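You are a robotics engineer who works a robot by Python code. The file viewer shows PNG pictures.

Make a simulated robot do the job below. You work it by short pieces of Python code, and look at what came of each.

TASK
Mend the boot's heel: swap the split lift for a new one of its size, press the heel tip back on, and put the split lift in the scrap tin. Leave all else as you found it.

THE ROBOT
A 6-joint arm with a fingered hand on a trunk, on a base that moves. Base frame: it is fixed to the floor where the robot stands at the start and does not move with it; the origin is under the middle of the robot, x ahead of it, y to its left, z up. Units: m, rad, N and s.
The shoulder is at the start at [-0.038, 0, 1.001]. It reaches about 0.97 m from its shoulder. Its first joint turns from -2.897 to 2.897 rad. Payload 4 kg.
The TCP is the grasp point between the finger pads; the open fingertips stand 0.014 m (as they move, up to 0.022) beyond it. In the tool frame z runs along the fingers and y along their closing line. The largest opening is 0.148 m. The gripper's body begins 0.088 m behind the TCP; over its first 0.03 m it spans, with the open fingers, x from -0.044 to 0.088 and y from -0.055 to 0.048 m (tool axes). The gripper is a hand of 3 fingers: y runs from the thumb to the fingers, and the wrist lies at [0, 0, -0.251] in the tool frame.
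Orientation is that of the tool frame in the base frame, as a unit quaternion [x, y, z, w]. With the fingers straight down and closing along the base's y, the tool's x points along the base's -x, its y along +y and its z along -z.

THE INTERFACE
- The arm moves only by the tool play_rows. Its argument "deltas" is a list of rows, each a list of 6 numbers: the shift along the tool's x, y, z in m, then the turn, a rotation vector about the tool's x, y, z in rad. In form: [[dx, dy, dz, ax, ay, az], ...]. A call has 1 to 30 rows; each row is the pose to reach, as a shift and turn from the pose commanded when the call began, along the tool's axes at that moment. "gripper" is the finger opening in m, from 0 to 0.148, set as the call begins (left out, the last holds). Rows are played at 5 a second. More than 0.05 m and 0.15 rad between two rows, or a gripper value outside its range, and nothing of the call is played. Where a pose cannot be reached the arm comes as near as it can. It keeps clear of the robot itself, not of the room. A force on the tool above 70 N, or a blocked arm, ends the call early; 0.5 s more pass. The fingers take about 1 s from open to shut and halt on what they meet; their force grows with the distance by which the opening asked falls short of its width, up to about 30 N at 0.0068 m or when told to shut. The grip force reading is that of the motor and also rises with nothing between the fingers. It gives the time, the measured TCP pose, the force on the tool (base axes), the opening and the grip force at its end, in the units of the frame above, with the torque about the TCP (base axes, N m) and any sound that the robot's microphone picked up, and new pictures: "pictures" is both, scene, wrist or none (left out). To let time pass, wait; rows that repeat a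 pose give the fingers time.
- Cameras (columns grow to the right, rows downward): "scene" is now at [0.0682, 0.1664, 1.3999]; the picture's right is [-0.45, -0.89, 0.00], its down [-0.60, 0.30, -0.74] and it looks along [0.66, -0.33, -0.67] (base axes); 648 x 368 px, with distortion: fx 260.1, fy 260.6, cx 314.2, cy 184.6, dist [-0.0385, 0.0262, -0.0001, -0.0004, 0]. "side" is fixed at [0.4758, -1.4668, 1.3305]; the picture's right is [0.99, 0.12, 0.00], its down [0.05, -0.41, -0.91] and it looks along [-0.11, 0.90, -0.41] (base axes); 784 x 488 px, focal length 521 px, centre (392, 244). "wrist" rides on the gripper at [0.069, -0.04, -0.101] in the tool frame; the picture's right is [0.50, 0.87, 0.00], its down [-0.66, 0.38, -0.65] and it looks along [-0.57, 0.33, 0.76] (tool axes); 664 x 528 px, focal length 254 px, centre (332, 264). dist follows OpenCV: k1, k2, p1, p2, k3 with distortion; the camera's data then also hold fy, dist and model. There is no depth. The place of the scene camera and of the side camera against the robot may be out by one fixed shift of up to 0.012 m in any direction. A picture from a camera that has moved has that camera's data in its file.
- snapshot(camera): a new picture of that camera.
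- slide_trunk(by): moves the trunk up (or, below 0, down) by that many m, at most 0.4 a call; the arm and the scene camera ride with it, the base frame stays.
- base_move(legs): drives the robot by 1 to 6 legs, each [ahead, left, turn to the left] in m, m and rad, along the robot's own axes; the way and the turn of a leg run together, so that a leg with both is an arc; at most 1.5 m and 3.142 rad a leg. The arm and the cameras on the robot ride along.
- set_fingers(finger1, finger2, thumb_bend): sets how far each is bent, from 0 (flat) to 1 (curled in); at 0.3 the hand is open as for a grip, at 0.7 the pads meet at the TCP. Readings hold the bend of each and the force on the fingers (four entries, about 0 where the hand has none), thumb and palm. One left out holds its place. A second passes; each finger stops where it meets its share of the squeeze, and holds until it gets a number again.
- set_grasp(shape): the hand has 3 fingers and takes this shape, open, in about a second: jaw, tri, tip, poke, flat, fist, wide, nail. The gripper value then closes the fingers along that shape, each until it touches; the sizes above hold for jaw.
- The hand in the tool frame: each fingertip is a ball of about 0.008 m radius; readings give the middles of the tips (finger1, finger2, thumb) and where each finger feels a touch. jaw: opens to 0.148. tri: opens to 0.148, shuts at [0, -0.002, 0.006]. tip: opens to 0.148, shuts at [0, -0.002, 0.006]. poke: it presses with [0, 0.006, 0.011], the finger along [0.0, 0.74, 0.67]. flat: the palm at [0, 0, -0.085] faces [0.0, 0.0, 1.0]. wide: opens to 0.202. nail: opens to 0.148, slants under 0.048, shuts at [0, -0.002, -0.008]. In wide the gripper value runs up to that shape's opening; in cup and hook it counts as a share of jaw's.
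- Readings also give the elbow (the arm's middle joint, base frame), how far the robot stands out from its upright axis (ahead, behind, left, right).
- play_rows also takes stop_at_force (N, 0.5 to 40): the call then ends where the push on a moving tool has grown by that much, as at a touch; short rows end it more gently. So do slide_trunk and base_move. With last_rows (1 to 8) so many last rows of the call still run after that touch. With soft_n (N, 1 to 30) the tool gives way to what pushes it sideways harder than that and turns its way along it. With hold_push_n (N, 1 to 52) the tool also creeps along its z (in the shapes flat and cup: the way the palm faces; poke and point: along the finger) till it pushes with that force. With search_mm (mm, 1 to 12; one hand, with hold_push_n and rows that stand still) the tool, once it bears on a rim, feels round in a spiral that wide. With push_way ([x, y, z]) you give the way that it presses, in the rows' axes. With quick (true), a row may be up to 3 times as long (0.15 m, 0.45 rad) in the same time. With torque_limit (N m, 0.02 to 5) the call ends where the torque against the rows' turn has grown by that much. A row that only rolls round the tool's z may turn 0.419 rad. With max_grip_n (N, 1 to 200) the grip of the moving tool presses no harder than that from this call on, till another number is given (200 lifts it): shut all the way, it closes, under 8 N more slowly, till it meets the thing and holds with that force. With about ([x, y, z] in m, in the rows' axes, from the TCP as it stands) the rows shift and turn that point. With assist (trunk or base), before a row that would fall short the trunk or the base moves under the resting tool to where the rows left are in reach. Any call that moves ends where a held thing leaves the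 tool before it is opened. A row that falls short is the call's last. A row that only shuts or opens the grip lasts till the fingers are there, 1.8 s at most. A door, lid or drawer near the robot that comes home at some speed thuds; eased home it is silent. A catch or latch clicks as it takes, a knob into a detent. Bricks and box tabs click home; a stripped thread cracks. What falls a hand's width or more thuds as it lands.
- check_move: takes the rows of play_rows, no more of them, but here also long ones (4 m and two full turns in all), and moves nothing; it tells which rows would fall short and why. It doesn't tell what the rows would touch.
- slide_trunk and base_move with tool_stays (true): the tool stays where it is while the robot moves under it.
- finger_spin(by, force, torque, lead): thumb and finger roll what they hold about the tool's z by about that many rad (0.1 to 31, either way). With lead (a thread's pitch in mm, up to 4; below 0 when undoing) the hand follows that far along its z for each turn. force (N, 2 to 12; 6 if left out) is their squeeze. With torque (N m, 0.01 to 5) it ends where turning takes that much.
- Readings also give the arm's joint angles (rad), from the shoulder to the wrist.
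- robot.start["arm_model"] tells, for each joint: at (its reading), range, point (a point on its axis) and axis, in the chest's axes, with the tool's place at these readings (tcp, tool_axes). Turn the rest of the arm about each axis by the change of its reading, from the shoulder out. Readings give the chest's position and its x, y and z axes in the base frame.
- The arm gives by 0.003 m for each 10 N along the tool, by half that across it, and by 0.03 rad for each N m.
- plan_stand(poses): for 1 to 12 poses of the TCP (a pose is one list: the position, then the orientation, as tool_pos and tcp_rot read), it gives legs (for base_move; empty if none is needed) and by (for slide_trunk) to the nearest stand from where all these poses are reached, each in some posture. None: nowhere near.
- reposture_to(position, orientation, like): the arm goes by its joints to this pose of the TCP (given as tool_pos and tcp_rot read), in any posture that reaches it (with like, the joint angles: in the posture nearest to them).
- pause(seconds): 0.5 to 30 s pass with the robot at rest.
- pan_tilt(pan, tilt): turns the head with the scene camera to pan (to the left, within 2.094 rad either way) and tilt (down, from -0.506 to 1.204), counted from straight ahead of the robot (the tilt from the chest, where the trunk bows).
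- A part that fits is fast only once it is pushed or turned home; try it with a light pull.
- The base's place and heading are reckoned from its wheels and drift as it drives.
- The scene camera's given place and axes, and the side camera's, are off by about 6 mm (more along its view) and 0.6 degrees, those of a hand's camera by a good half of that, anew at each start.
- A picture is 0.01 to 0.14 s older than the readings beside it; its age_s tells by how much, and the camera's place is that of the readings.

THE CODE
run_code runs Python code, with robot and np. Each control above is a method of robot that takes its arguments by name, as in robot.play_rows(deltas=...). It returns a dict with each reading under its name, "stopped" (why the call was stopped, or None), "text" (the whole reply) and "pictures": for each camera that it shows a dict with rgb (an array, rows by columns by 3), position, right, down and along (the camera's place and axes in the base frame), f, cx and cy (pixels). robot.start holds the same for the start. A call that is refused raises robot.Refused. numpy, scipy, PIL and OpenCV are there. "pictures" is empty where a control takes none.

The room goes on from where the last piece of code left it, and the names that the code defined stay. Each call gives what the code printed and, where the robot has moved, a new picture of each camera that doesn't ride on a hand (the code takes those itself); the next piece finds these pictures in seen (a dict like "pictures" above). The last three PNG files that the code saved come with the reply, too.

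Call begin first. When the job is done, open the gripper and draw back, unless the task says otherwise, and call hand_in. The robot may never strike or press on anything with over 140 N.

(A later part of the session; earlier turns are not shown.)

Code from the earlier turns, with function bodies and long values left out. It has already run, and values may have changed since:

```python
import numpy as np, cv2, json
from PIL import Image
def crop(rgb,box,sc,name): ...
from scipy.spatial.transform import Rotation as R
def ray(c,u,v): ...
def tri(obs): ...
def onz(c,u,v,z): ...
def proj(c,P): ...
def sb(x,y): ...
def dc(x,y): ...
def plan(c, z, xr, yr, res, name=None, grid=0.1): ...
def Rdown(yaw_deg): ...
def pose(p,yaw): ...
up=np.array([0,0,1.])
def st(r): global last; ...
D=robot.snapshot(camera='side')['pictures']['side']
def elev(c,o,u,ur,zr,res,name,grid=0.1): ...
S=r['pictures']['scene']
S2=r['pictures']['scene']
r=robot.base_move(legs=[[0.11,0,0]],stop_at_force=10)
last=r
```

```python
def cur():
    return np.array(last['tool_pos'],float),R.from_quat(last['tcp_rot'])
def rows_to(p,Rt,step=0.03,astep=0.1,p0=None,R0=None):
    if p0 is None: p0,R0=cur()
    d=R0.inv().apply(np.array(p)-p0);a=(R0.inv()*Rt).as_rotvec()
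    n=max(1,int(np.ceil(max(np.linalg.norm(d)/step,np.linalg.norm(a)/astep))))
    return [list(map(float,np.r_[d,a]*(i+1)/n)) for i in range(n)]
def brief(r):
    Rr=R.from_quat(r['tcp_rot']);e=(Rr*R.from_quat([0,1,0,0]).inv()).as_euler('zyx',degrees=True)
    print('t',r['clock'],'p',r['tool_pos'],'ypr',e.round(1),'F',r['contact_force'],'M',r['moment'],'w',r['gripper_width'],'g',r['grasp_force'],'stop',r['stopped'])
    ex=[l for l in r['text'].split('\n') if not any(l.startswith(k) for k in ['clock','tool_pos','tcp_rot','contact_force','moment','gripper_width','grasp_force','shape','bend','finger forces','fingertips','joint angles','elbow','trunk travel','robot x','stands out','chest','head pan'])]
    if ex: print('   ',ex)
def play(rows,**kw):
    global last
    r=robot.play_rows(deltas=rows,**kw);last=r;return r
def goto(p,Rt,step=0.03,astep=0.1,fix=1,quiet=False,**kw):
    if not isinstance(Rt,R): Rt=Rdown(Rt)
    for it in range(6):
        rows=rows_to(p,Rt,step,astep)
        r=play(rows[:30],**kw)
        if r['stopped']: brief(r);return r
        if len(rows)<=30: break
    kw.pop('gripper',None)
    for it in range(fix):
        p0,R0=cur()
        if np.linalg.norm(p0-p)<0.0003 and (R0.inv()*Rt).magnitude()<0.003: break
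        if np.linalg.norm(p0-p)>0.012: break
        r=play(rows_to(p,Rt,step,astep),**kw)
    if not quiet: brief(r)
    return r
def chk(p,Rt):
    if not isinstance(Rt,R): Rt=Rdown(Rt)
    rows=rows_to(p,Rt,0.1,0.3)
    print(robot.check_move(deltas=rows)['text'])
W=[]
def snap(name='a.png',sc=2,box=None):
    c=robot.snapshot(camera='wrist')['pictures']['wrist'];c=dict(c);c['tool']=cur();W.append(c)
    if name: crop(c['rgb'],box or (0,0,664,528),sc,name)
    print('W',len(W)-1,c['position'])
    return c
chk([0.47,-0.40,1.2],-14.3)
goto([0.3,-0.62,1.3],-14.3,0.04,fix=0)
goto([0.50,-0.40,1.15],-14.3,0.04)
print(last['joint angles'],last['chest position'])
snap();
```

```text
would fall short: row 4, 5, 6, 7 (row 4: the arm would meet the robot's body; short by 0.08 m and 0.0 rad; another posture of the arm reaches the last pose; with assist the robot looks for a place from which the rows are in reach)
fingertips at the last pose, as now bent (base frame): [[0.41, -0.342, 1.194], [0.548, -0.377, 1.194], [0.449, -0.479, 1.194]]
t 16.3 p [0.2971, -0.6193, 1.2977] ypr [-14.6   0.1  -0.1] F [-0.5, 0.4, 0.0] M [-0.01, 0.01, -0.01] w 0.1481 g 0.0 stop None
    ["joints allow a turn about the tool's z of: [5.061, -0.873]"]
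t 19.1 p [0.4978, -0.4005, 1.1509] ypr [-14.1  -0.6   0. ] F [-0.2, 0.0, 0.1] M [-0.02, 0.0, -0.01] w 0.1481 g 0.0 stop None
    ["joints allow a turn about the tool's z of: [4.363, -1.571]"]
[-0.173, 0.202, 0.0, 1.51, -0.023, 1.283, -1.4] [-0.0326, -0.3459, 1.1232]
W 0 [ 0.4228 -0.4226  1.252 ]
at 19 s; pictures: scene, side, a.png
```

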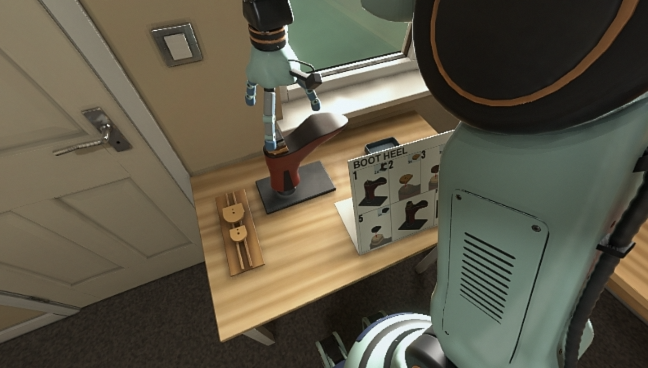

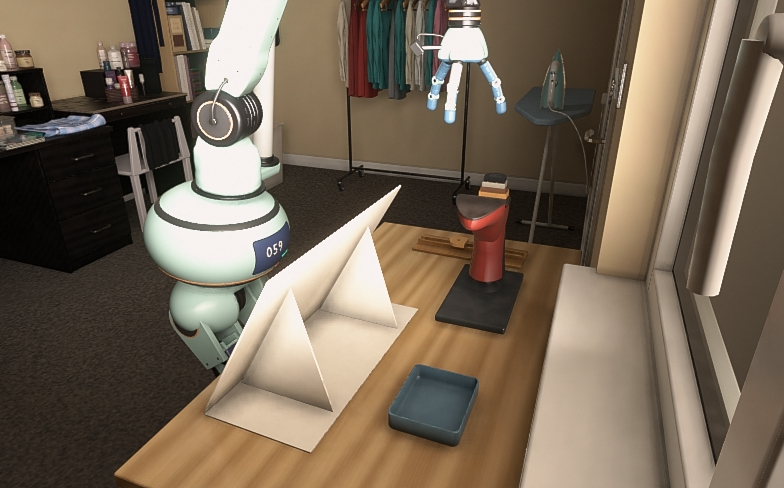

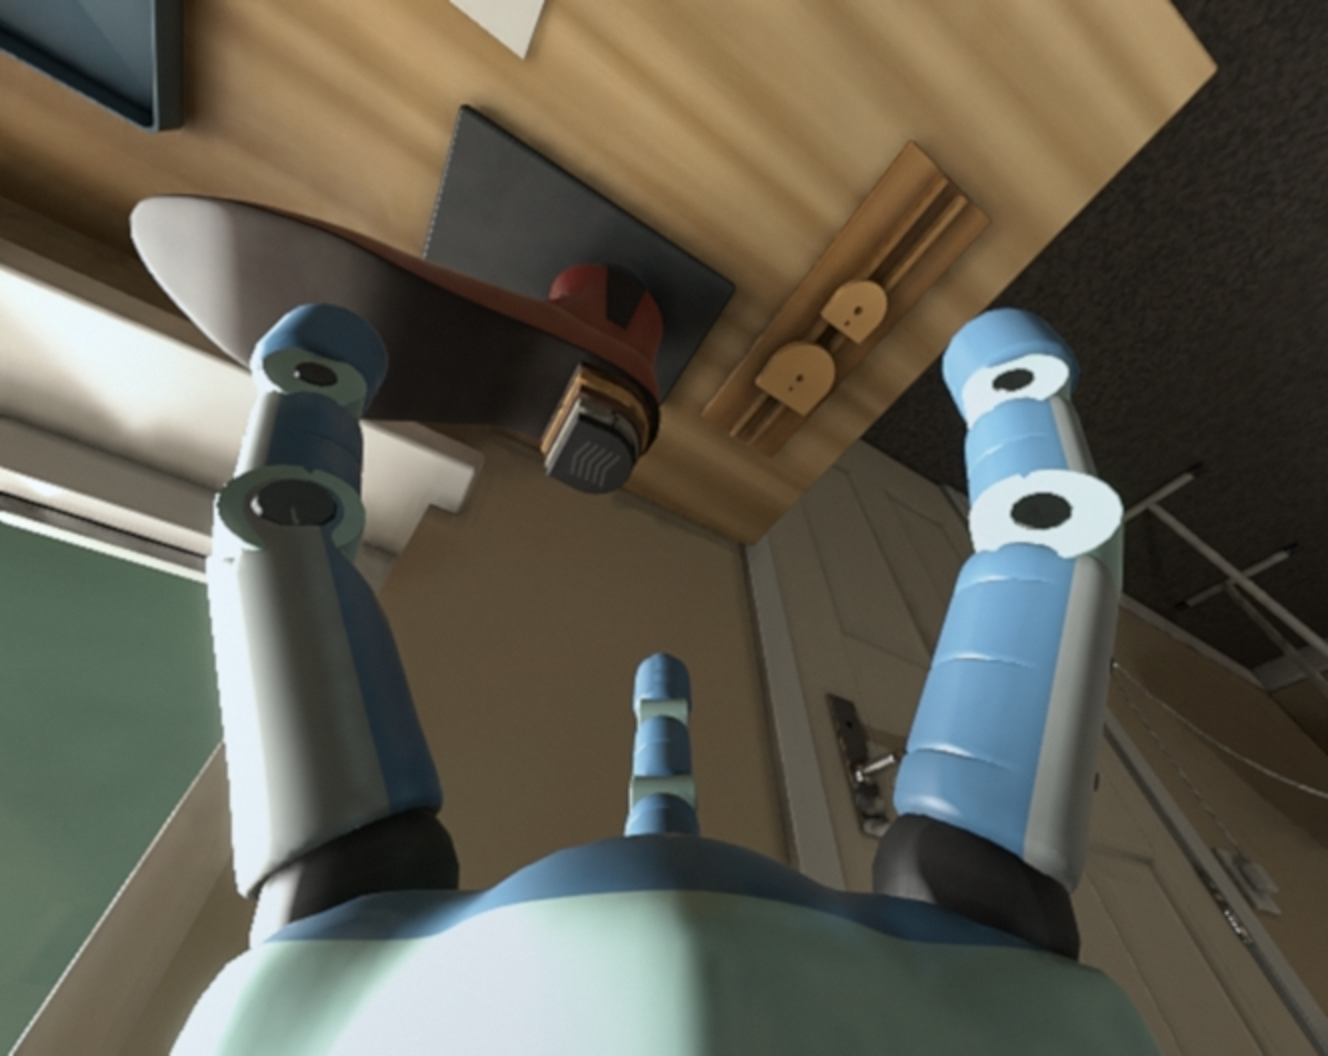

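```python
D=seen['side']
p,e=tri([(W[0],594/2,460/2),(D,380+578/5-.5,150+128/5-.5)]);print(p,e)
chk([p[0],p[1],1.07],-44.3)
goto([p[0],p[1],1.07],-44.3)
c=snap('a.png');crop(c['rgb'],(252,160,412,320),6,'b.png')
```

```text
[ 0.5712 -0.418   1.023 ] [0.0078, 0.0078]
every row is in reach
fingertips at the last pose, as now bent (base frame): [[0.55, -0.339, 1.065], [0.652, -0.438, 1.065], [0.515, -0.476, 1.065]]
t 21.2 p [0.5713, -0.4169, 1.0718] ypr [-44.4  -0.1  -0.3] F [0.6, 0.3, 0.3] M [0.01, -0.02, 0.01] w 0.1481 g 0.1 stop None
    ["joints allow a turn about the tool's z of: [3.84, -2.094]"]
W 1 [ 0.4955 -0.3978  1.1715]
at 21 s; pictures: scene, side, a.png, b.png
```

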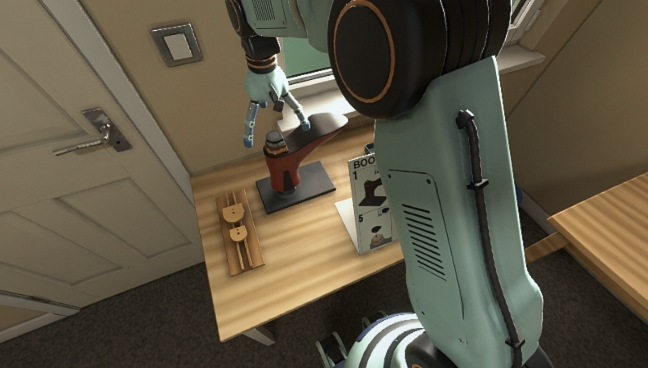

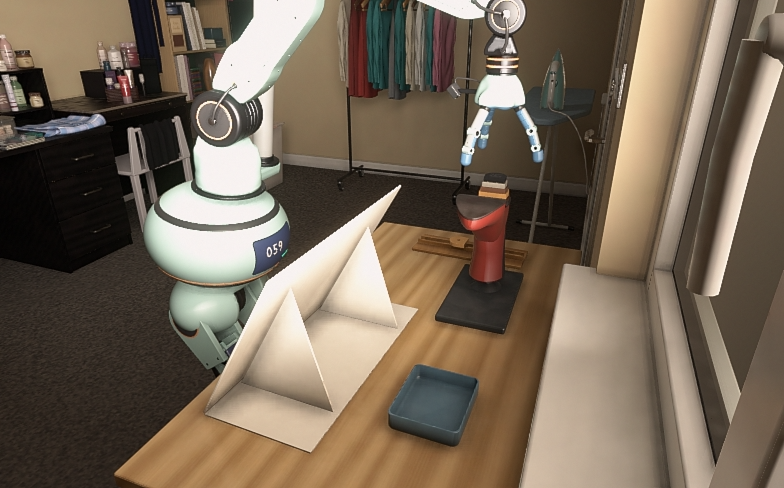

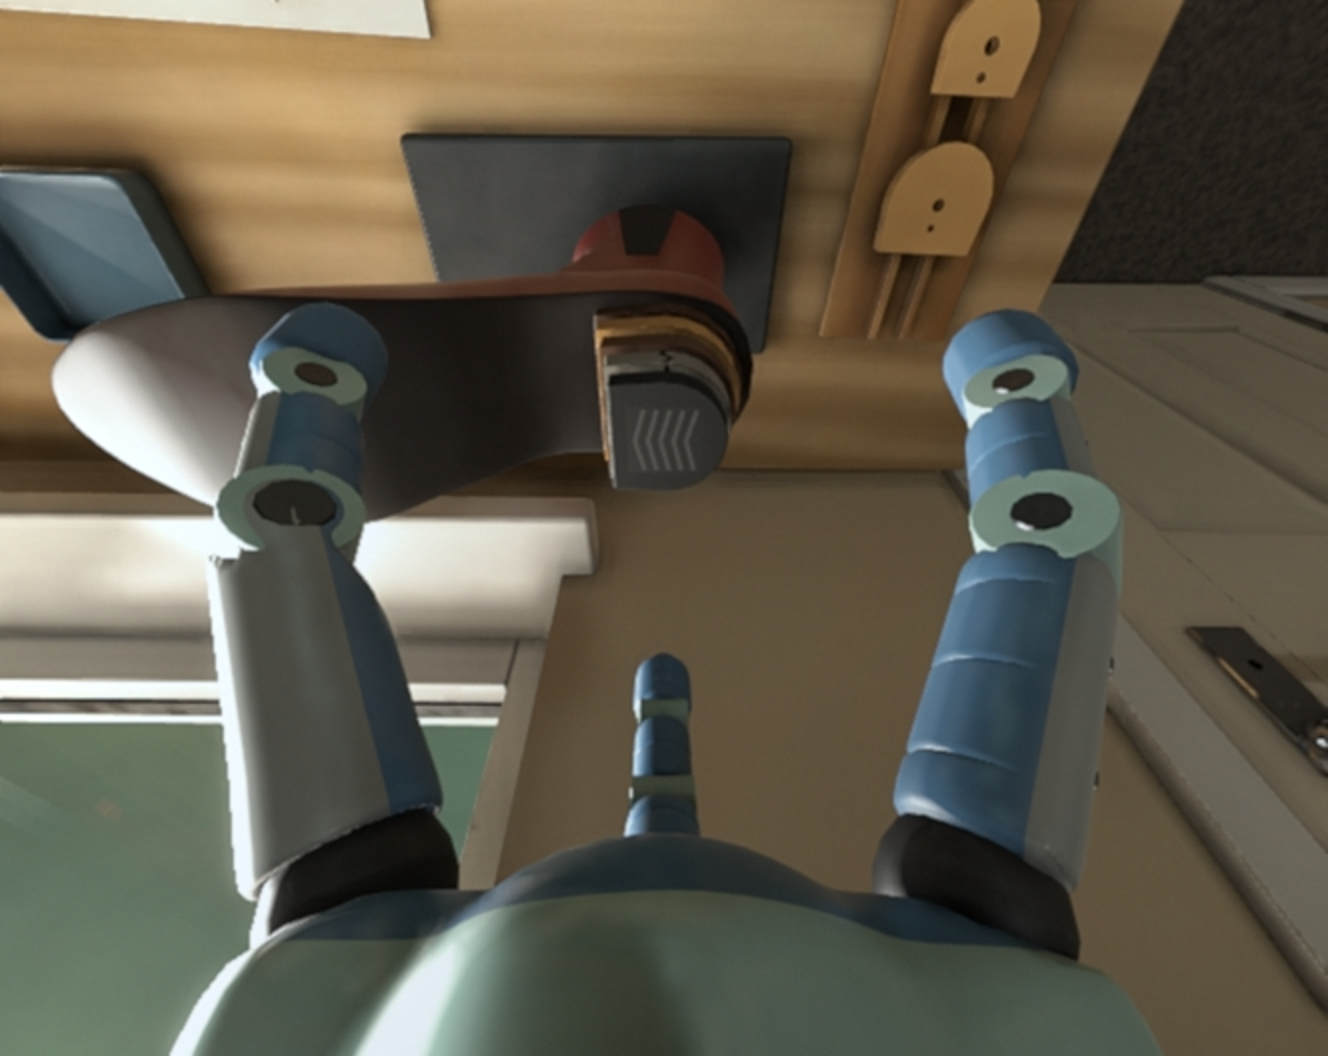

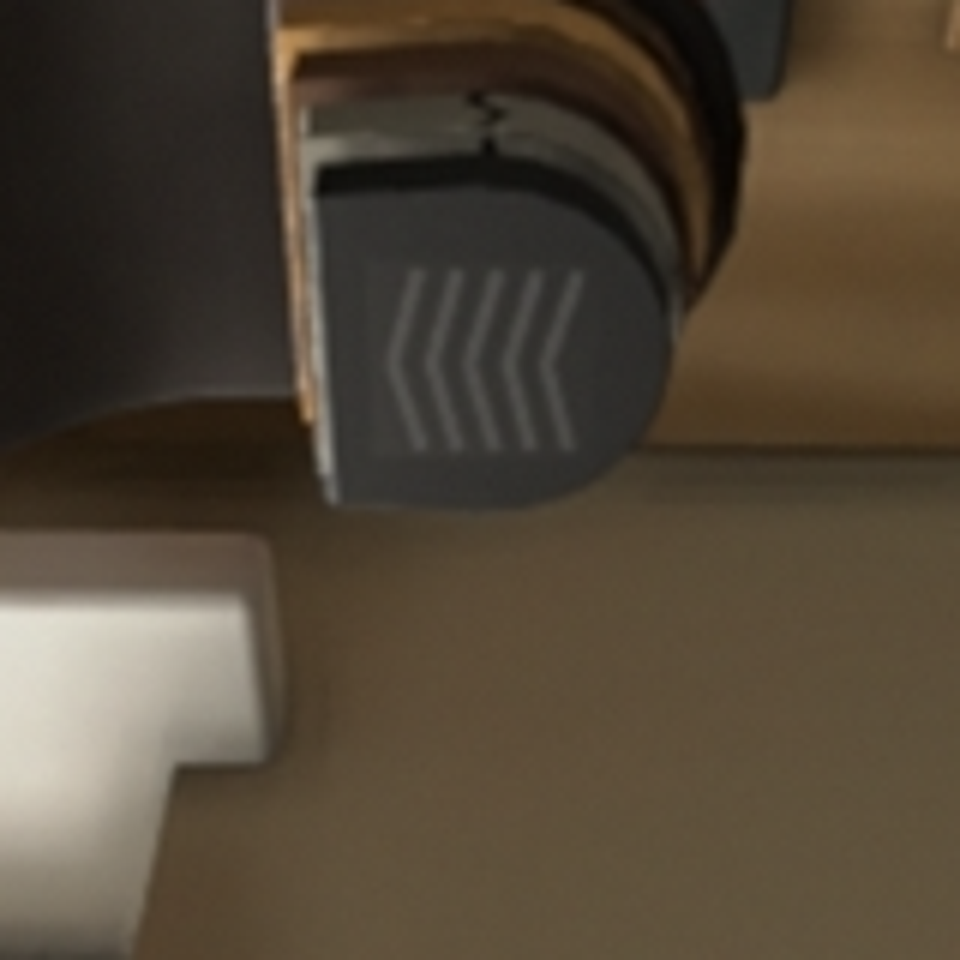

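```python
H=np.array([0.571,-0.418,1.02])
ims=[]
for yaw in [45.7,-44.3,-134.3,-224.3]:
    goto([H[0],H[1],1.052],yaw,astep=0.14)
    c=snap(None)
    uv=proj(c,H-up*0.008)[0].round().astype(int)
    ims.append(cv2.resize(c['rgb'][uv[1]-65:uv[1]+55,uv[0]-60:uv[0]+60],None,fx=5,fy=5,interpolation=cv2.INTER_CUBIC));print(uv)
Image.fromarray(np.vstack([np.hstack(ims[:2]),np.hstack(ims[2:])])).save('a.png')
```

```text
t 24.3 p [0.5699, -0.4197, 1.0533] ypr [45.9  0.   0.1] F [0.9, -0.5, 0.1] M [0.0, 0.01, 0.02] w 0.1481 g 0.2 stop None
    ["joints allow a turn about the tool's z of: [5.411, -0.524]"]
W 2 [ 0.5516 -0.4961  1.1546]
[332 212]
t 27.6 p [0.5713, -0.4176, 1.0509] ypr [-44.6  -0.    0.4] F [0.2, -0.1, 0.4] M [-0.01, 0.04, 0.02] w 0.1481 g 0.0 stop None
    ["joints allow a turn about the tool's z of: [3.84, -2.094]"]
W 3 [ 0.4945 -0.3973  1.1523]
[329 212]
t 31.0 p [0.5726, -0.4176, 1.0532] ypr [-134.1   -0.2   -0.2] F [-0.3, -0.4, 0.0] M [-0.02, -0.03, 0.0] w 0.1481 g 0.1 stop None
    ["joints allow a turn about the tool's z of: [2.269, -3.665]"]
W 4 [ 0.591  -0.3407  1.1553]
[330 211]
t 34.2 p [0.5717, -0.4184, 1.0507] ypr [135.6   0.   -0. ] F [0.4, 0.1, -0.8] M [0.0, -0.04, -0.01] w 0.1481 g 0.1 stop None
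    ["joints allow a turn about the tool's z of: [0.698, -5.236]"]
W 5 [ 0.649  -0.4377  1.1527]
[332 214]
at 34 s; pictures: scene, side, a.png
```

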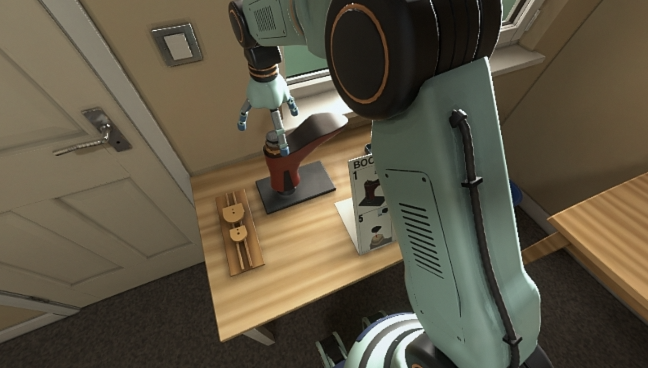

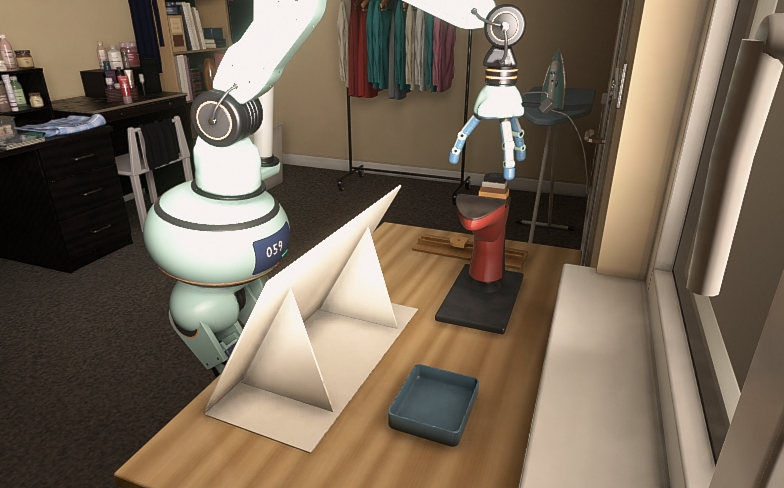

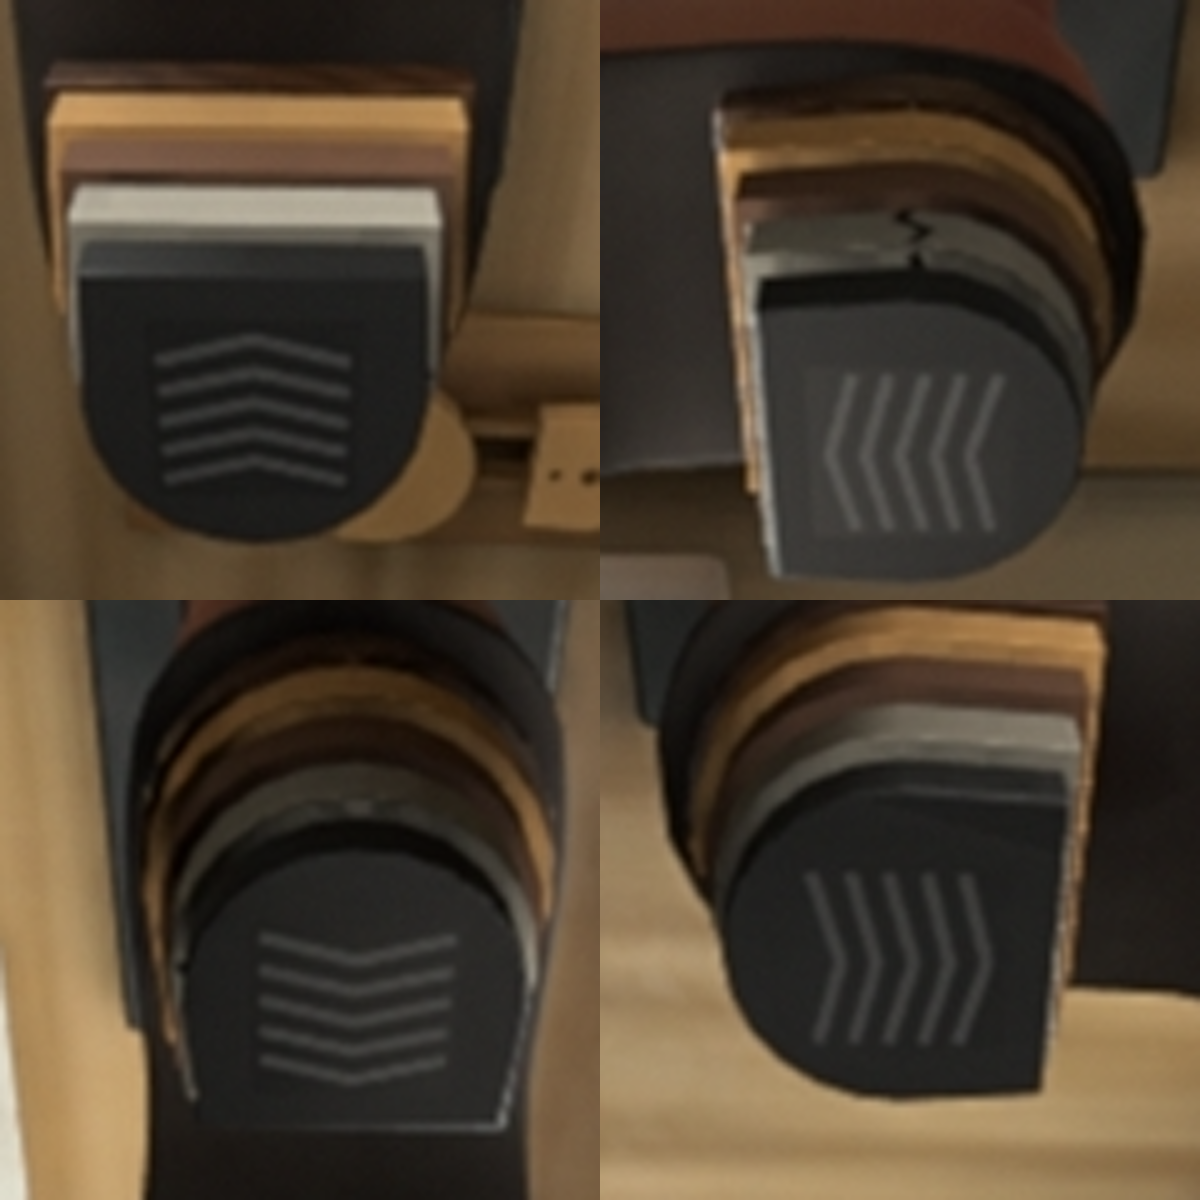

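```python
from scipy.optimize import least_squares
cen={2:(332,212),3:(329,212),4:(330,211),5:(332,214)};off={2:(0,0),3:(600,0),4:(0,600),5:(600,600)}
raw={2:dict(a1=(255,337),a5=(255,460),a3=(255,402),e1p=(157,361),e1m=(350,361),e5p=(165,481),e5m=(345,481),tp=(79,278),tm=(429,279),tbp=(85,243),tbm=(422,244),pp=(69,224),pm=(441,225),pbp=(77,185),pbm=(434,187),np_=(48,126),nm=(468,129)),
3:dict(a1=(830,458),a5=(972,457),a3=(902,458),e1m=(853,375),e1p=(857,530),e5m=(1001,374),e5p=(993,530),tm=(758,310),tp=(777,577),tbm=(762,281),pm=(745,254),pbm=(752,224),nm=(719,152)),
4:dict(a1=(352,1082),a5=(357,963),a3=(355,1024),e1m=(262,1059),e1p=(444,1060),e5m=(260,938),e5p=(456,939),tm=(200,1126),tp=(499,1127)),
5:dict(a1=(988,965),a5=(839,965),a3=(914,965),e1p=(965,876),e1m=(958,1043),e5p=(809,873),e5m=(818,1042),tp=(1068,803),tm=(1041,1089),tbp=(1064,772),pp=(1080,750),pbp=(1076,716),np_=(1104,662))}
obs=[]
for i in raw:
    for k,(X,Y) in raw[i].items():
        obs.append((i,k,cen[i][0]-60+(X-off[i][0])/5-.5,cen[i][1]-65+(Y-off[i][1])/5-.5))
def corr(c,x):
    Rc=np.stack([c['right'],c['down'],c['along']],1)
    U,_,Vt=np.linalg.svd(Rc);Rc=U@Vt
    R2=Rc@R.from_rotvec(x[3:6]).as_matrix()
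    d=dict(c);d['position']=np.array(c['position'])+Rc@x[:3];d['right'],d['down'],d['along']=R2.T
    d['cx']=c['cx']-.5;d['cy']=c['cy']-.5
    return d
def bundle(obs,sp=0.0005,sr=0.002):
    names=sorted({o[1] for o in obs});views=sorted({o[0] for o in obs})
    P0=np.array([tri([(W[i],u,v) for i,k,u,v in obs if k==n])[0] for n in names])
    def res(x):
        cal=x[:6];dv=x[6:6+6*len(views)].reshape(-1,6);P=x[6+6*len(views):].reshape(-1,3)
        cs={i:corr(W[i],cal+dv[j]) for j,i in enumerate(views)}
        r=[(proj(cs[i],P[names.index(k)])[0]-[u,v])/0.5 for i,k,u,v in obs]
        return np.r_[np.ravel(r),cal[:3]/0.003,cal[3:]/0.005,(dv[:,:3]/sp).ravel(),(dv[:,3:]/sr).ravel()]
    o=least_squares(res,np.r_[np.zeros(6+6*len(views)),P0.ravel()],x_scale=0.001)
    x=o.x;print('rms px',0.5*np.sqrt(np.mean(o.fun[:2*len(obs)]**2)),'cal',x[:6]);print(x[6:6+6*len(views)].reshape(-1,6))
    cov=np.linalg.inv(o.jac.T@o.jac);print('sd cal',np.sqrt(np.diag(cov))[:6],'sd P0',np.sqrt(np.diag(cov))[6+6*len(views):][:3])
    return x[:6],dict(zip(names,x[6+6*len(views):].reshape(-1,3)))
cal,PT=bundle(obs)
for k,v in PT.items(): print(k,v)
for a,b in [('tp','tm'),('pp','pm'),('np_','nm')]:
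    d=PT[a]-PT[b];print(a,np.linalg.norm(d),np.degrees(np.arctan2(d[1],d[0])))
for c in W: 
    p,Rr=c['tool'];print(Rr.inv().apply(c['position']-p),Rr.inv().apply(c['along']))
```

```text
rms px 0.20177587395784793 cal [-0.0011 -0.0001 -0.0002 -0.0008  0.0024  0.0024]
[[ 0.0001  0.0001  0.0002 -0.0006  0.0004 -0.0002]
 [-0.0005  0.     -0.0001  0.0001 -0.001  -0.0004]
 [ 0.0003 -0.0004 -0.0001  0.0011  0.0008  0.0004]
 [ 0.0001  0.0003 -0.     -0.0007  0.0002  0.0006]]
sd cal [0.0007 0.003  0.003  0.0045 0.0044 0.0046] sd P0 [0.0004 0.0005 0.0056]
a1 [ 0.5743 -0.4285  1.0314]
a3 [ 0.5765 -0.4205  1.0314]
a5 [ 0.5786 -0.4126  1.0314]
e1m [ 0.5647 -0.4229  1.031 ]
e1p [ 0.5856 -0.4283  1.0313]
e5m [ 0.5689 -0.4071  1.0311]
e5p [ 0.5899 -0.4125  1.0313]
nm [ 0.5467 -0.4348  1.0045]
np_ [ 0.5946 -0.4478  1.0064]
pbm [ 0.5524 -0.4322  1.0129]
pbp [ 0.592  -0.4431  1.0135]
pm [ 0.5521 -0.4319  1.0217]
pp [ 0.592  -0.4425  1.0224]
tbm [ 0.5547 -0.4308  1.0234]
tbp [ 0.5907 -0.4405  1.0238]
tm [ 0.5547 -0.4307  1.0305]
tp [ 0.5905 -0.4401  1.031 ]
tp 0.037089744297086724 -14.752632650985934
pp 0.041268647501482285 -14.91204573980541
np_ 0.04960598785510097 -15.156227115677842
[ 0.0663 -0.0394 -0.1019] [-0.5658  0.3275  0.7567]
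[ 0.067  -0.0396 -0.1   ] [-0.5648  0.3297  0.7565]
[ 0.0675 -0.0398 -0.1014] [-0.5667  0.3257  0.7568]
[ 0.0694 -0.0389 -0.1013] [-0.5666  0.3304  0.7549]
[ 0.0681 -0.0398 -0.1023] [-0.5649  0.3261  0.7579]
[ 0.0687 -0.0403 -0.102 ] [-0.565   0.3292  0.7566]
at 34 s; pictures: none, as the robot has not moved
```

```python
goto([0.56,-0.40,1.10],-44.3,astep=0.14,fix=0)
for i in range(3):
    r=robot.snapshot(camera='wrist');print({k:v for k,v in r.items() if k not in('pictures','text')},r['pictures']['wrist']['position'])
for i in range(3):
    r=robot.pause(seconds=0.5);brief(r);print(r['joint angles'],robot.snapshot(camera='wrist')['pictures']['wrist']['position'])
last=r
ims=[]
for shape in ['jaw','tip','nail']:
    robot.set_grasp(shape=shape)
    r=play([[0]*6]*2,gripper=0.04,pictures='wrist');print(shape,r['gripper_width'],r['fingertips'],r['bend'])
    d=robot.snapshot(camera='side')['pictures']['side']
    ims.append(np.vstack([cv2.resize(r['pictures']['wrist']['rgb'][140:460,172:492],(480,480),interpolation=cv2.INTER_CUBIC),cv2.resize(d['rgb'][60:160,445:545],(480,480),interpolation=cv2.INTER_CUBIC)]))
Image.fromarray(np.hstack(ims)).save('a.png')
```

```text
t 35.9 p [0.5694, -0.4146, 1.0626] ypr [91.9  0.3  0.3] F [0.4, 0.6, 1.0] M [0.01, -0.02, -0.04] w 0.1481 g 0.0 stop None
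    ['out of reach, approached as far as the arm can: row 6 (row 6: joint 6 at its end (1 is at the shoulder); short by 0.002 m and 0.052 rad)', "joints allow a turn about the tool's z of: [0.0, -5.934]"]
{'stopped': None, 'taken': ''} [ 0.6117 -0.4829  1.1637]
{'stopped': None, 'taken': ''} [ 0.6117 -0.4829  1.1637]
{'stopped': None, 'taken': ''} [ 0.6117 -0.4829  1.1637]
t 36.4 p [0.5693, -0.4146, 1.0626] ypr [92.1  0.3  0.3] F [0.1, -0.2, -0.7] M [0.01, -0.01, 0.02] w 0.1481 g 0.0 stop None
    ['mean force: [-0.36, -0.44, -0.13]']
[-0.154, 0.464, 0.0, 1.351, -0.017, 1.196, 3.011] [ 0.6117 -0.4827  1.1637]
t 36.9 p [0.5693, -0.4146, 1.0626] ypr [92.1  0.3  0.3] F [-0.8, 0.3, -0.8] M [0.01, 0.01, 0.02] w 0.1481 g 0.0 stop None
    ['mean force: [0.2, -0.36, -0.24]']
[-0.154, 0.464, 0.0, 1.351, -0.017, 1.196, 3.011] [ 0.6117 -0.4827  1.1638]
t 37.4 p [0.5693, -0.4146, 1.0626] ypr [92.1  0.3  0.3] F [0.5, 0.1, -0.2] M [-0.01, 0.03, 0.0] w 0.1481 g 0.1 stop None
    ['mean force: [0.27, -0.24, -0.33]']
[-0.154, 0.464, 0.0, 1.351, -0.017, 1.196, 3.011] [ 0.6117 -0.4827  1.1637]
jaw 0.0375 [[0.0236, 0.0133, 0.0061], [-0.0241, 0.0133, 0.0056], [0.0001, -0.0278, 0.0062]] [0.6, 0.6, 0.6]
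tip 0.0392 [[0.0231, 0.0126, 0.0057], [-0.0232, 0.0126, 0.0057], [0.0002, -0.0275, 0.006]] [0.6, 0.6, 0.59]
nail 0.0377 [[0.0203, 0.0116, -0.0095], [-0.0199, 0.0122, -0.0107], [0.0002, -0.0285, -0.0076]] [0.67, 0.67, 0.52]
at 48 s; pictures: scene, side, a.png
```

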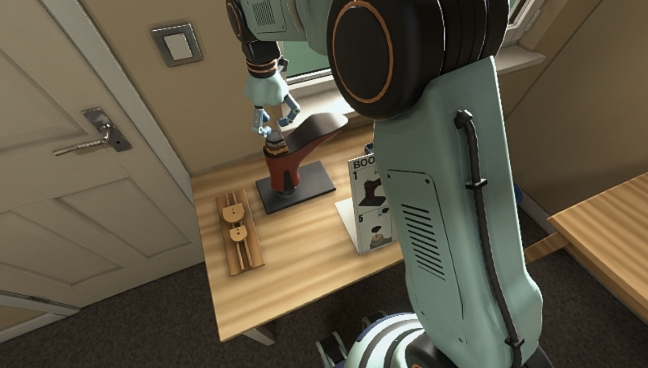

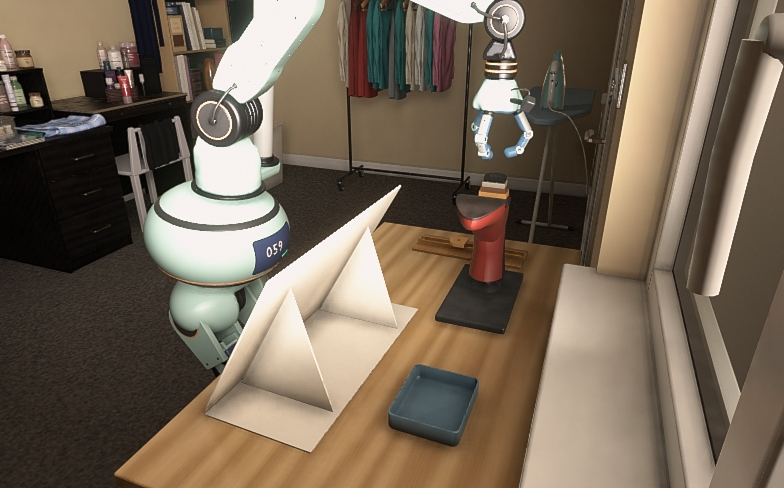

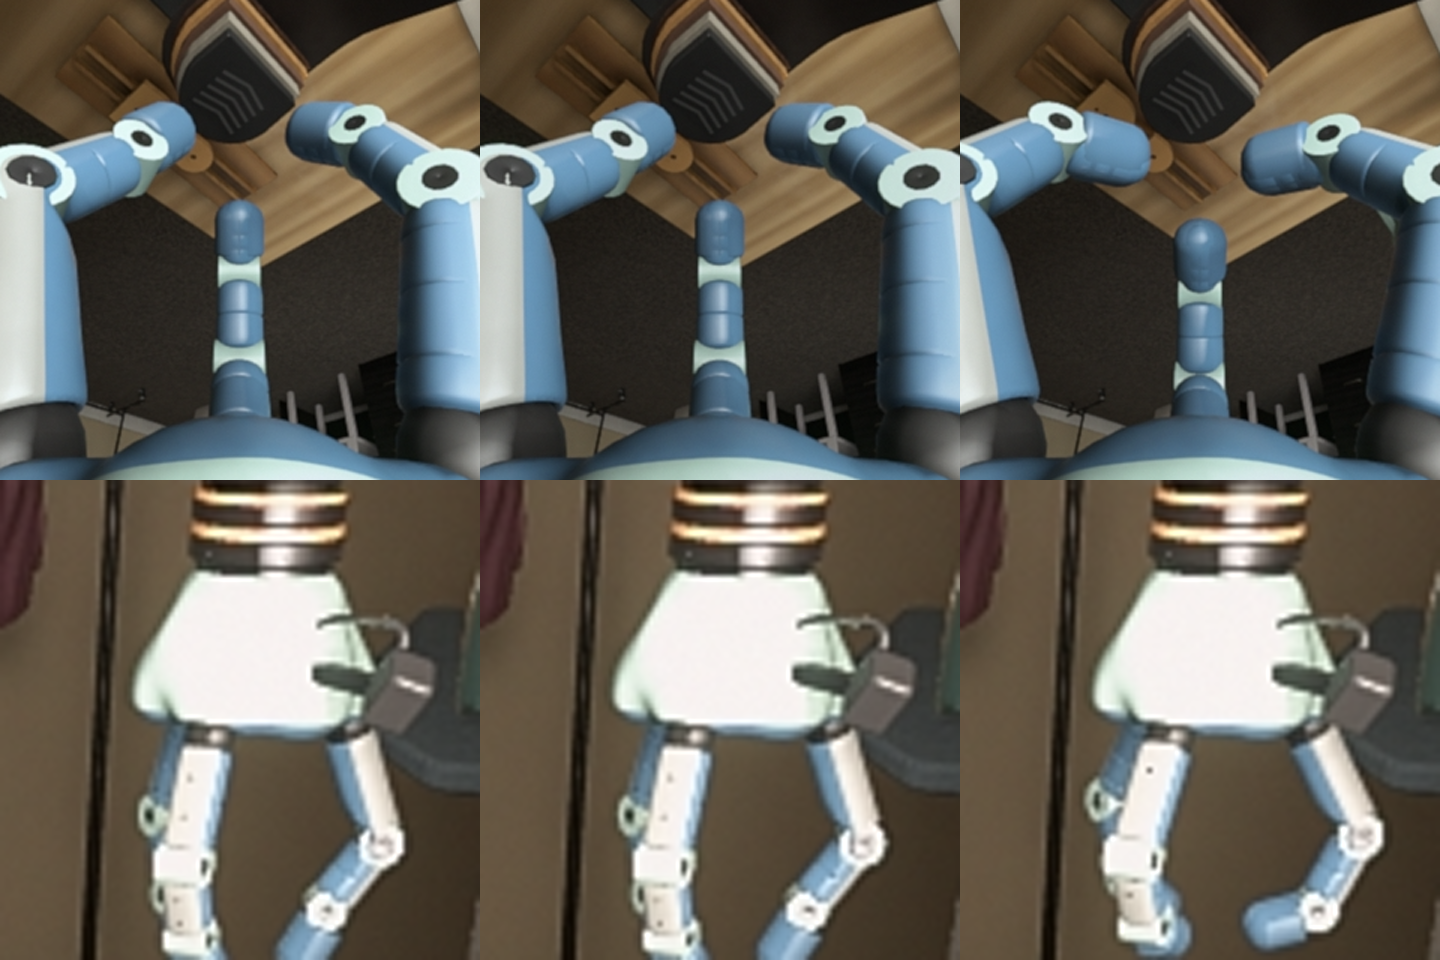

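```python
robot.set_grasp(shape='jaw')
r=play([[0]*6],gripper=0.148)
def yaw_now():
    p,Rr=cur();y=(Rr*R.from_quat([0,1,0,0]).inv()).as_euler('zyx',degrees=True)[0]
    j=last['joint angles'];est=-np.degrees(j[0]+j[6])-np.degrees(1.573)-14.3
    return y+360*round((est-y)/360)
print(yaw_now())
def go(p,yaw,step=0.03,astep=0.12,tilt=None,quiet=False,**kw):
    p=np.array(p,float)
    while abs(yaw-yaw_now())>150:
        p0,_=cur();y0=yaw_now();f=120/abs(yaw-y0)
        r=goto(p0+(p-p0)*f,y0+(yaw-y0)*f,step,astep,fix=0,quiet=True,**kw)
        if r['stopped'] or 'out of reach' in r['text']: brief(r);return r
    Rt=Rdown(yaw) if tilt is None else tilt*Rdown(yaw)
    return goto(p,Rt,step,astep,fix=0,quiet=quiet,**kw)
go([0.565,-0.41,1.10],yaw_now()+10)
go([0.56,-0.40,1.10],-44.3)
n=np.array([np.cos(np.radians(-14.8)),np.sin(np.radians(-14.8)),0]);t=np.array([-n[1],n[0],0])
chk([0.51,-0.22,1.08],-44.3)
```

```text
-267.8940951294935
t 50.4 p [0.5643, -0.4096, 1.1005] ypr [102.3  -0.3  -0.1] F [0.0, 0.0, -0.4] M [0.01, -0.01, 0.0] w 0.1466 g 0.2 stop None
    ["joints allow a turn about the tool's z of: [0.175, -5.76]"]
t 57.4 p [0.5599, -0.4021, 1.1019] ypr [-44.   -0.1   0.1] F [0.0, 0.1, 0.9] M [-0.01, -0.03, 0.02] w 0.1466 g 0.0 stop None
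    ["joints allow a turn about the tool's z of: [3.84, -2.094]"]
every row is in reach
fingertips at the last pose, as now bent (base frame): [[0.488, -0.14, 1.073], [0.589, -0.239, 1.073], [0.453, -0.277, 1.073]]
at 57 s; pictures: scene, side
```

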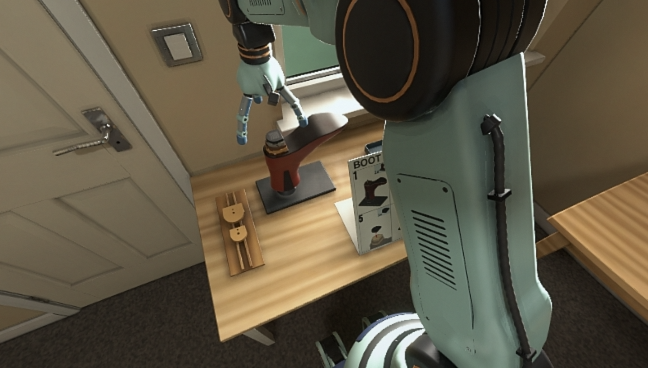

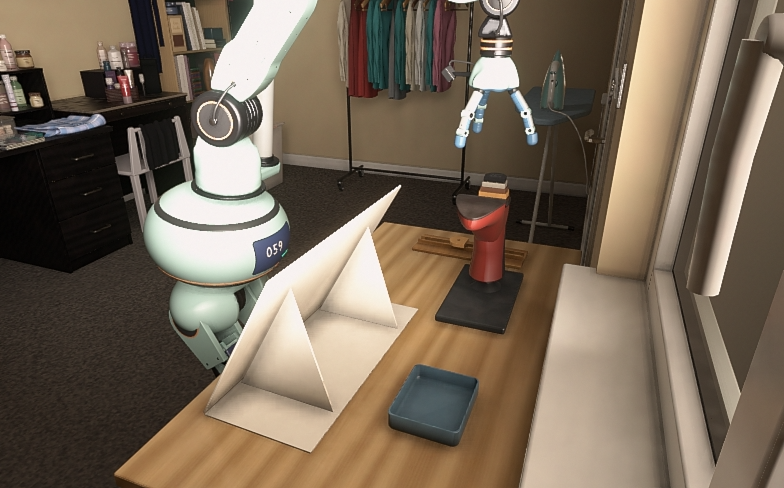

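```python
go([0.51,-0.215,1.08],-44.8)
chk([0.51,-0.215,0.83],-44.8)
go([0.51,-0.215,0.90],-44.8);snap('a.png')
go([0.51,-0.215,0.83],-44.8);snap('b.png');print(last['joint angles'],last['elbow'])
```

```text
t 59.2 p [0.5115, -0.2132, 1.0759] ypr [-44.8   0.1  -0.1] F [-0.1, 0.1, -0.1] M [0.0, 0.01, 0.0] w 0.1466 g 0.1 stop None
    ["joints allow a turn about the tool's z of: [3.316, -2.443]"]
every row is in reach
fingertips at the last pose, as now bent (base frame): [[0.487, -0.136, 0.827], [0.588, -0.236, 0.827], [0.451, -0.273, 0.827]]
t 60.8 p [0.5071, -0.2147, 0.9028] ypr [-44.8   0.3   0.1] F [-0.3, 0.1, -0.7] M [-0.02, 0.01, 0.01] w 0.1466 g 0.1 stop None
    ["joints allow a turn about the tool's z of: [3.316, -2.443]"]
W 6 [ 0.4319 -0.1961  1.0055]
t 61.9 p [0.5096, -0.2174, 0.8282] ypr [-44.7  -0.1  -0.3] F [0.1, 0.1, 0.6] M [-0.01, -0.02, 0.03] w 0.1466 g 0.2 stop None
    ["joints allow a turn about the tool's z of: [3.316, -2.443]"]
W 7 [ 0.4327 -0.1977  0.9291]
[-0.513, 0.717, 0.0, 1.702, -0.126, 0.606, -0.431] [0.2929, -0.2926, 1.3422]
at 62 s; pictures: scene, side, a.png, b.png
```

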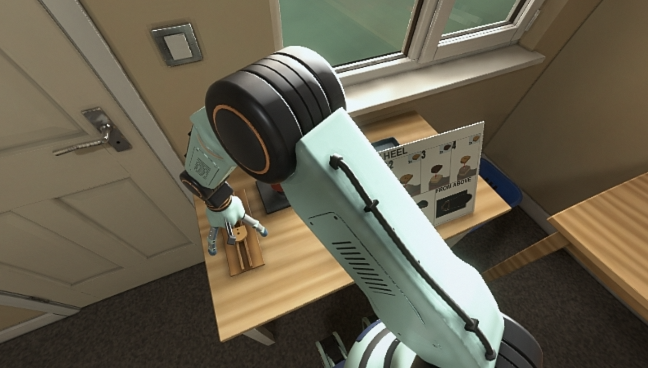

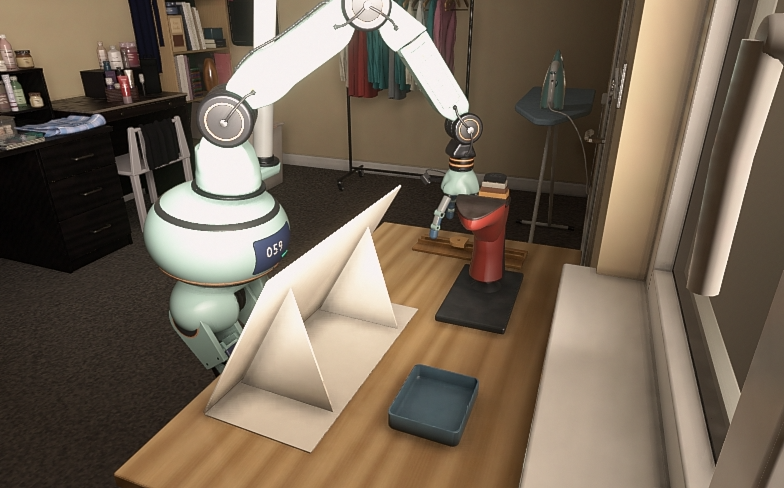

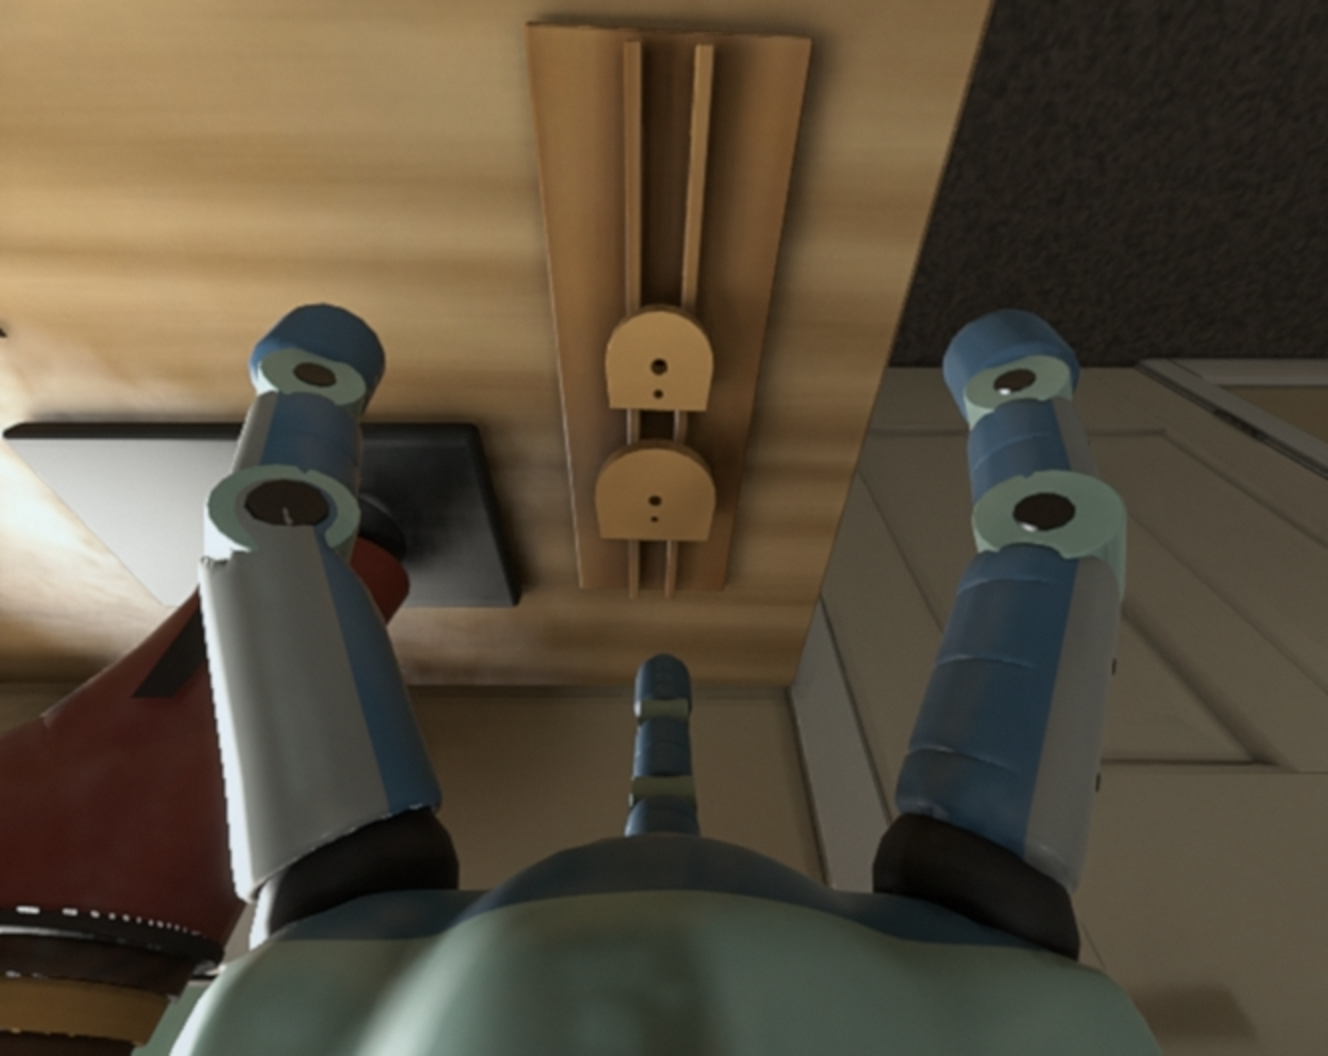

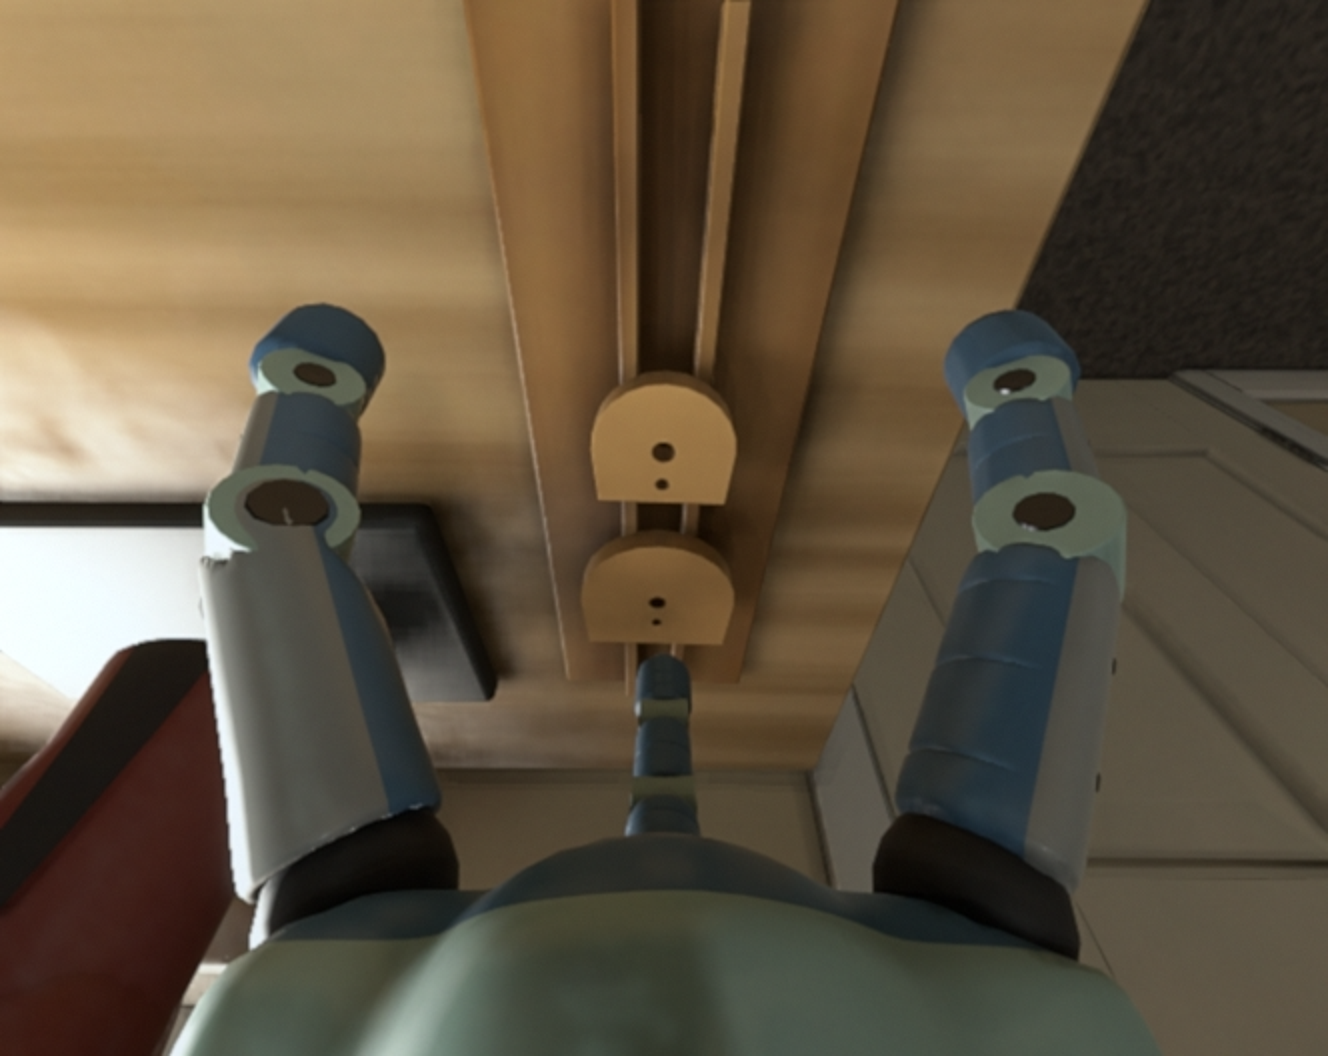

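```python
K=np.array([0.513,-0.216,0.79])
go(K+up*0.045,-134.8);snap(None)
go(K+up*0.045,-200);snap(None)
go(K+up*0.06,-44.8)
go(K+up*0.06+n*0.02,-44.8,tilt=R.from_rotvec(t*np.radians(25)));snap(None)
go(K+up*0.05,-44.8,tilt=R.from_rotvec(-t*np.radians(20)));snap(None)
go(K+up*0.08,-44.8)
def tiles(ids,P,half=60,sc=5,name='a.png',cols=3):
    ims=[];org={}
    for j,i in enumerate(ids):
        uv=proj(W[i],P)[0].round().astype(int);x0,y0=uv-half
        im=cv2.warpAffine(W[i]['rgb'],np.array([[1,0,-x0],[0,1,-y0]],float),(2*half,2*half))
        ims.append(cv2.resize(im,None,fx=sc,fy=sc,interpolation=cv2.INTER_CUBIC));org[i]=(x0,y0,(j%cols)*2*half*sc,(j//cols)*2*half*sc,sc)
    while len(ims)%cols: ims.append(ims[0]*0)
    Image.fromarray(np.vstack([np.hstack(ims[k:k+cols]) for k in range(0,len(ims),cols)])).save(name)
    return org
def untile(org,i,X,Y):
    x0,y0,ox,oy,sc=org[i];return x0+(X-ox)/sc-.5,y0+(Y-oy)/sc-.5
org=tiles([6,7,8,9,10,11],K,half=55,sc=4);print(org)
```

```text
t 65.0 p [0.5156, -0.2132, 0.8366] ypr [-135.1   -0.1    0.1] F [1.1, 0.0, -0.6] M [-0.02, 0.0, -0.01] w 0.1466 g 0.0 stop None
    ["joints allow a turn about the tool's z of: [1.745, -4.014]"]
W 8 [ 0.5351 -0.1391  0.9372]
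t 67.4 p [0.5122, -0.2188, 0.8348] ypr [159.6  -0.2   0.1] F [0.7, 0.6, 0.4] M [0.0, 0.0, 0.0] w 0.1466 g 0.0 stop None
    ["joints allow a turn about the tool's z of: [0.698, -5.236]"]
W 9 [ 0.591  -0.205   0.9364]
t 72.8 p [0.5131, -0.2176, 0.8501] ypr [-44.9  -0.1  -0.3] F [-0.4, -0.3, 0.7] M [0.02, -0.02, -0.02] w 0.1466 g 0.2 stop None
    ["joints allow a turn about the tool's z of: [3.316, -2.443]"]
t 74.1 p [0.5333, -0.221, 0.85] ypr [-46.4  24.2   6.8] F [-0.1, 0.6, 0.1] M [0.03, 0.03, -0.01] w 0.1466 g 0.1 stop None
    ["joints allow a turn about the tool's z of: [3.665, -2.269]"]
W 10 [ 0.5031 -0.2136  0.9742]
t 75.9 p [0.5134, -0.2156, 0.8395] ypr [-45.6 -19.4  -5.1] F [0.0, -0.7, 0.4] M [-0.02, 0.02, -0.02] w 0.1466 g 0.1 stop None
    ["joints allow a turn about the tool's z of: [2.443, -3.491]"]
W 11 [ 0.4069 -0.1896  0.9068]
t 76.9 p [0.5103, -0.215, 0.8693] ypr [-44.8   0.1  -0.1] F [0.5, -0.2, -1.0] M [0.01, 0.02, -0.02] w 0.1466 g 0.1 stop None
    ["joints allow a turn about the tool's z of: [3.316, -2.443]"]
{6: (np.int64(278), np.int64(119), 0, 0, 4), 7: (np.int64(282), np.int64(162), 440, 0, 4), 8: (np.int64(275), np.int64(154), 880, 0, 4), 9: (np.int64(274), np.int64(153), 0, 440, 4), 10: (np.int64(278), np.int64(152), 440, 440, 4), 11: (np.int64(279), np.int64(128), 880, 440, 4)}
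at 77 s; pictures: scene, side, a.png
```

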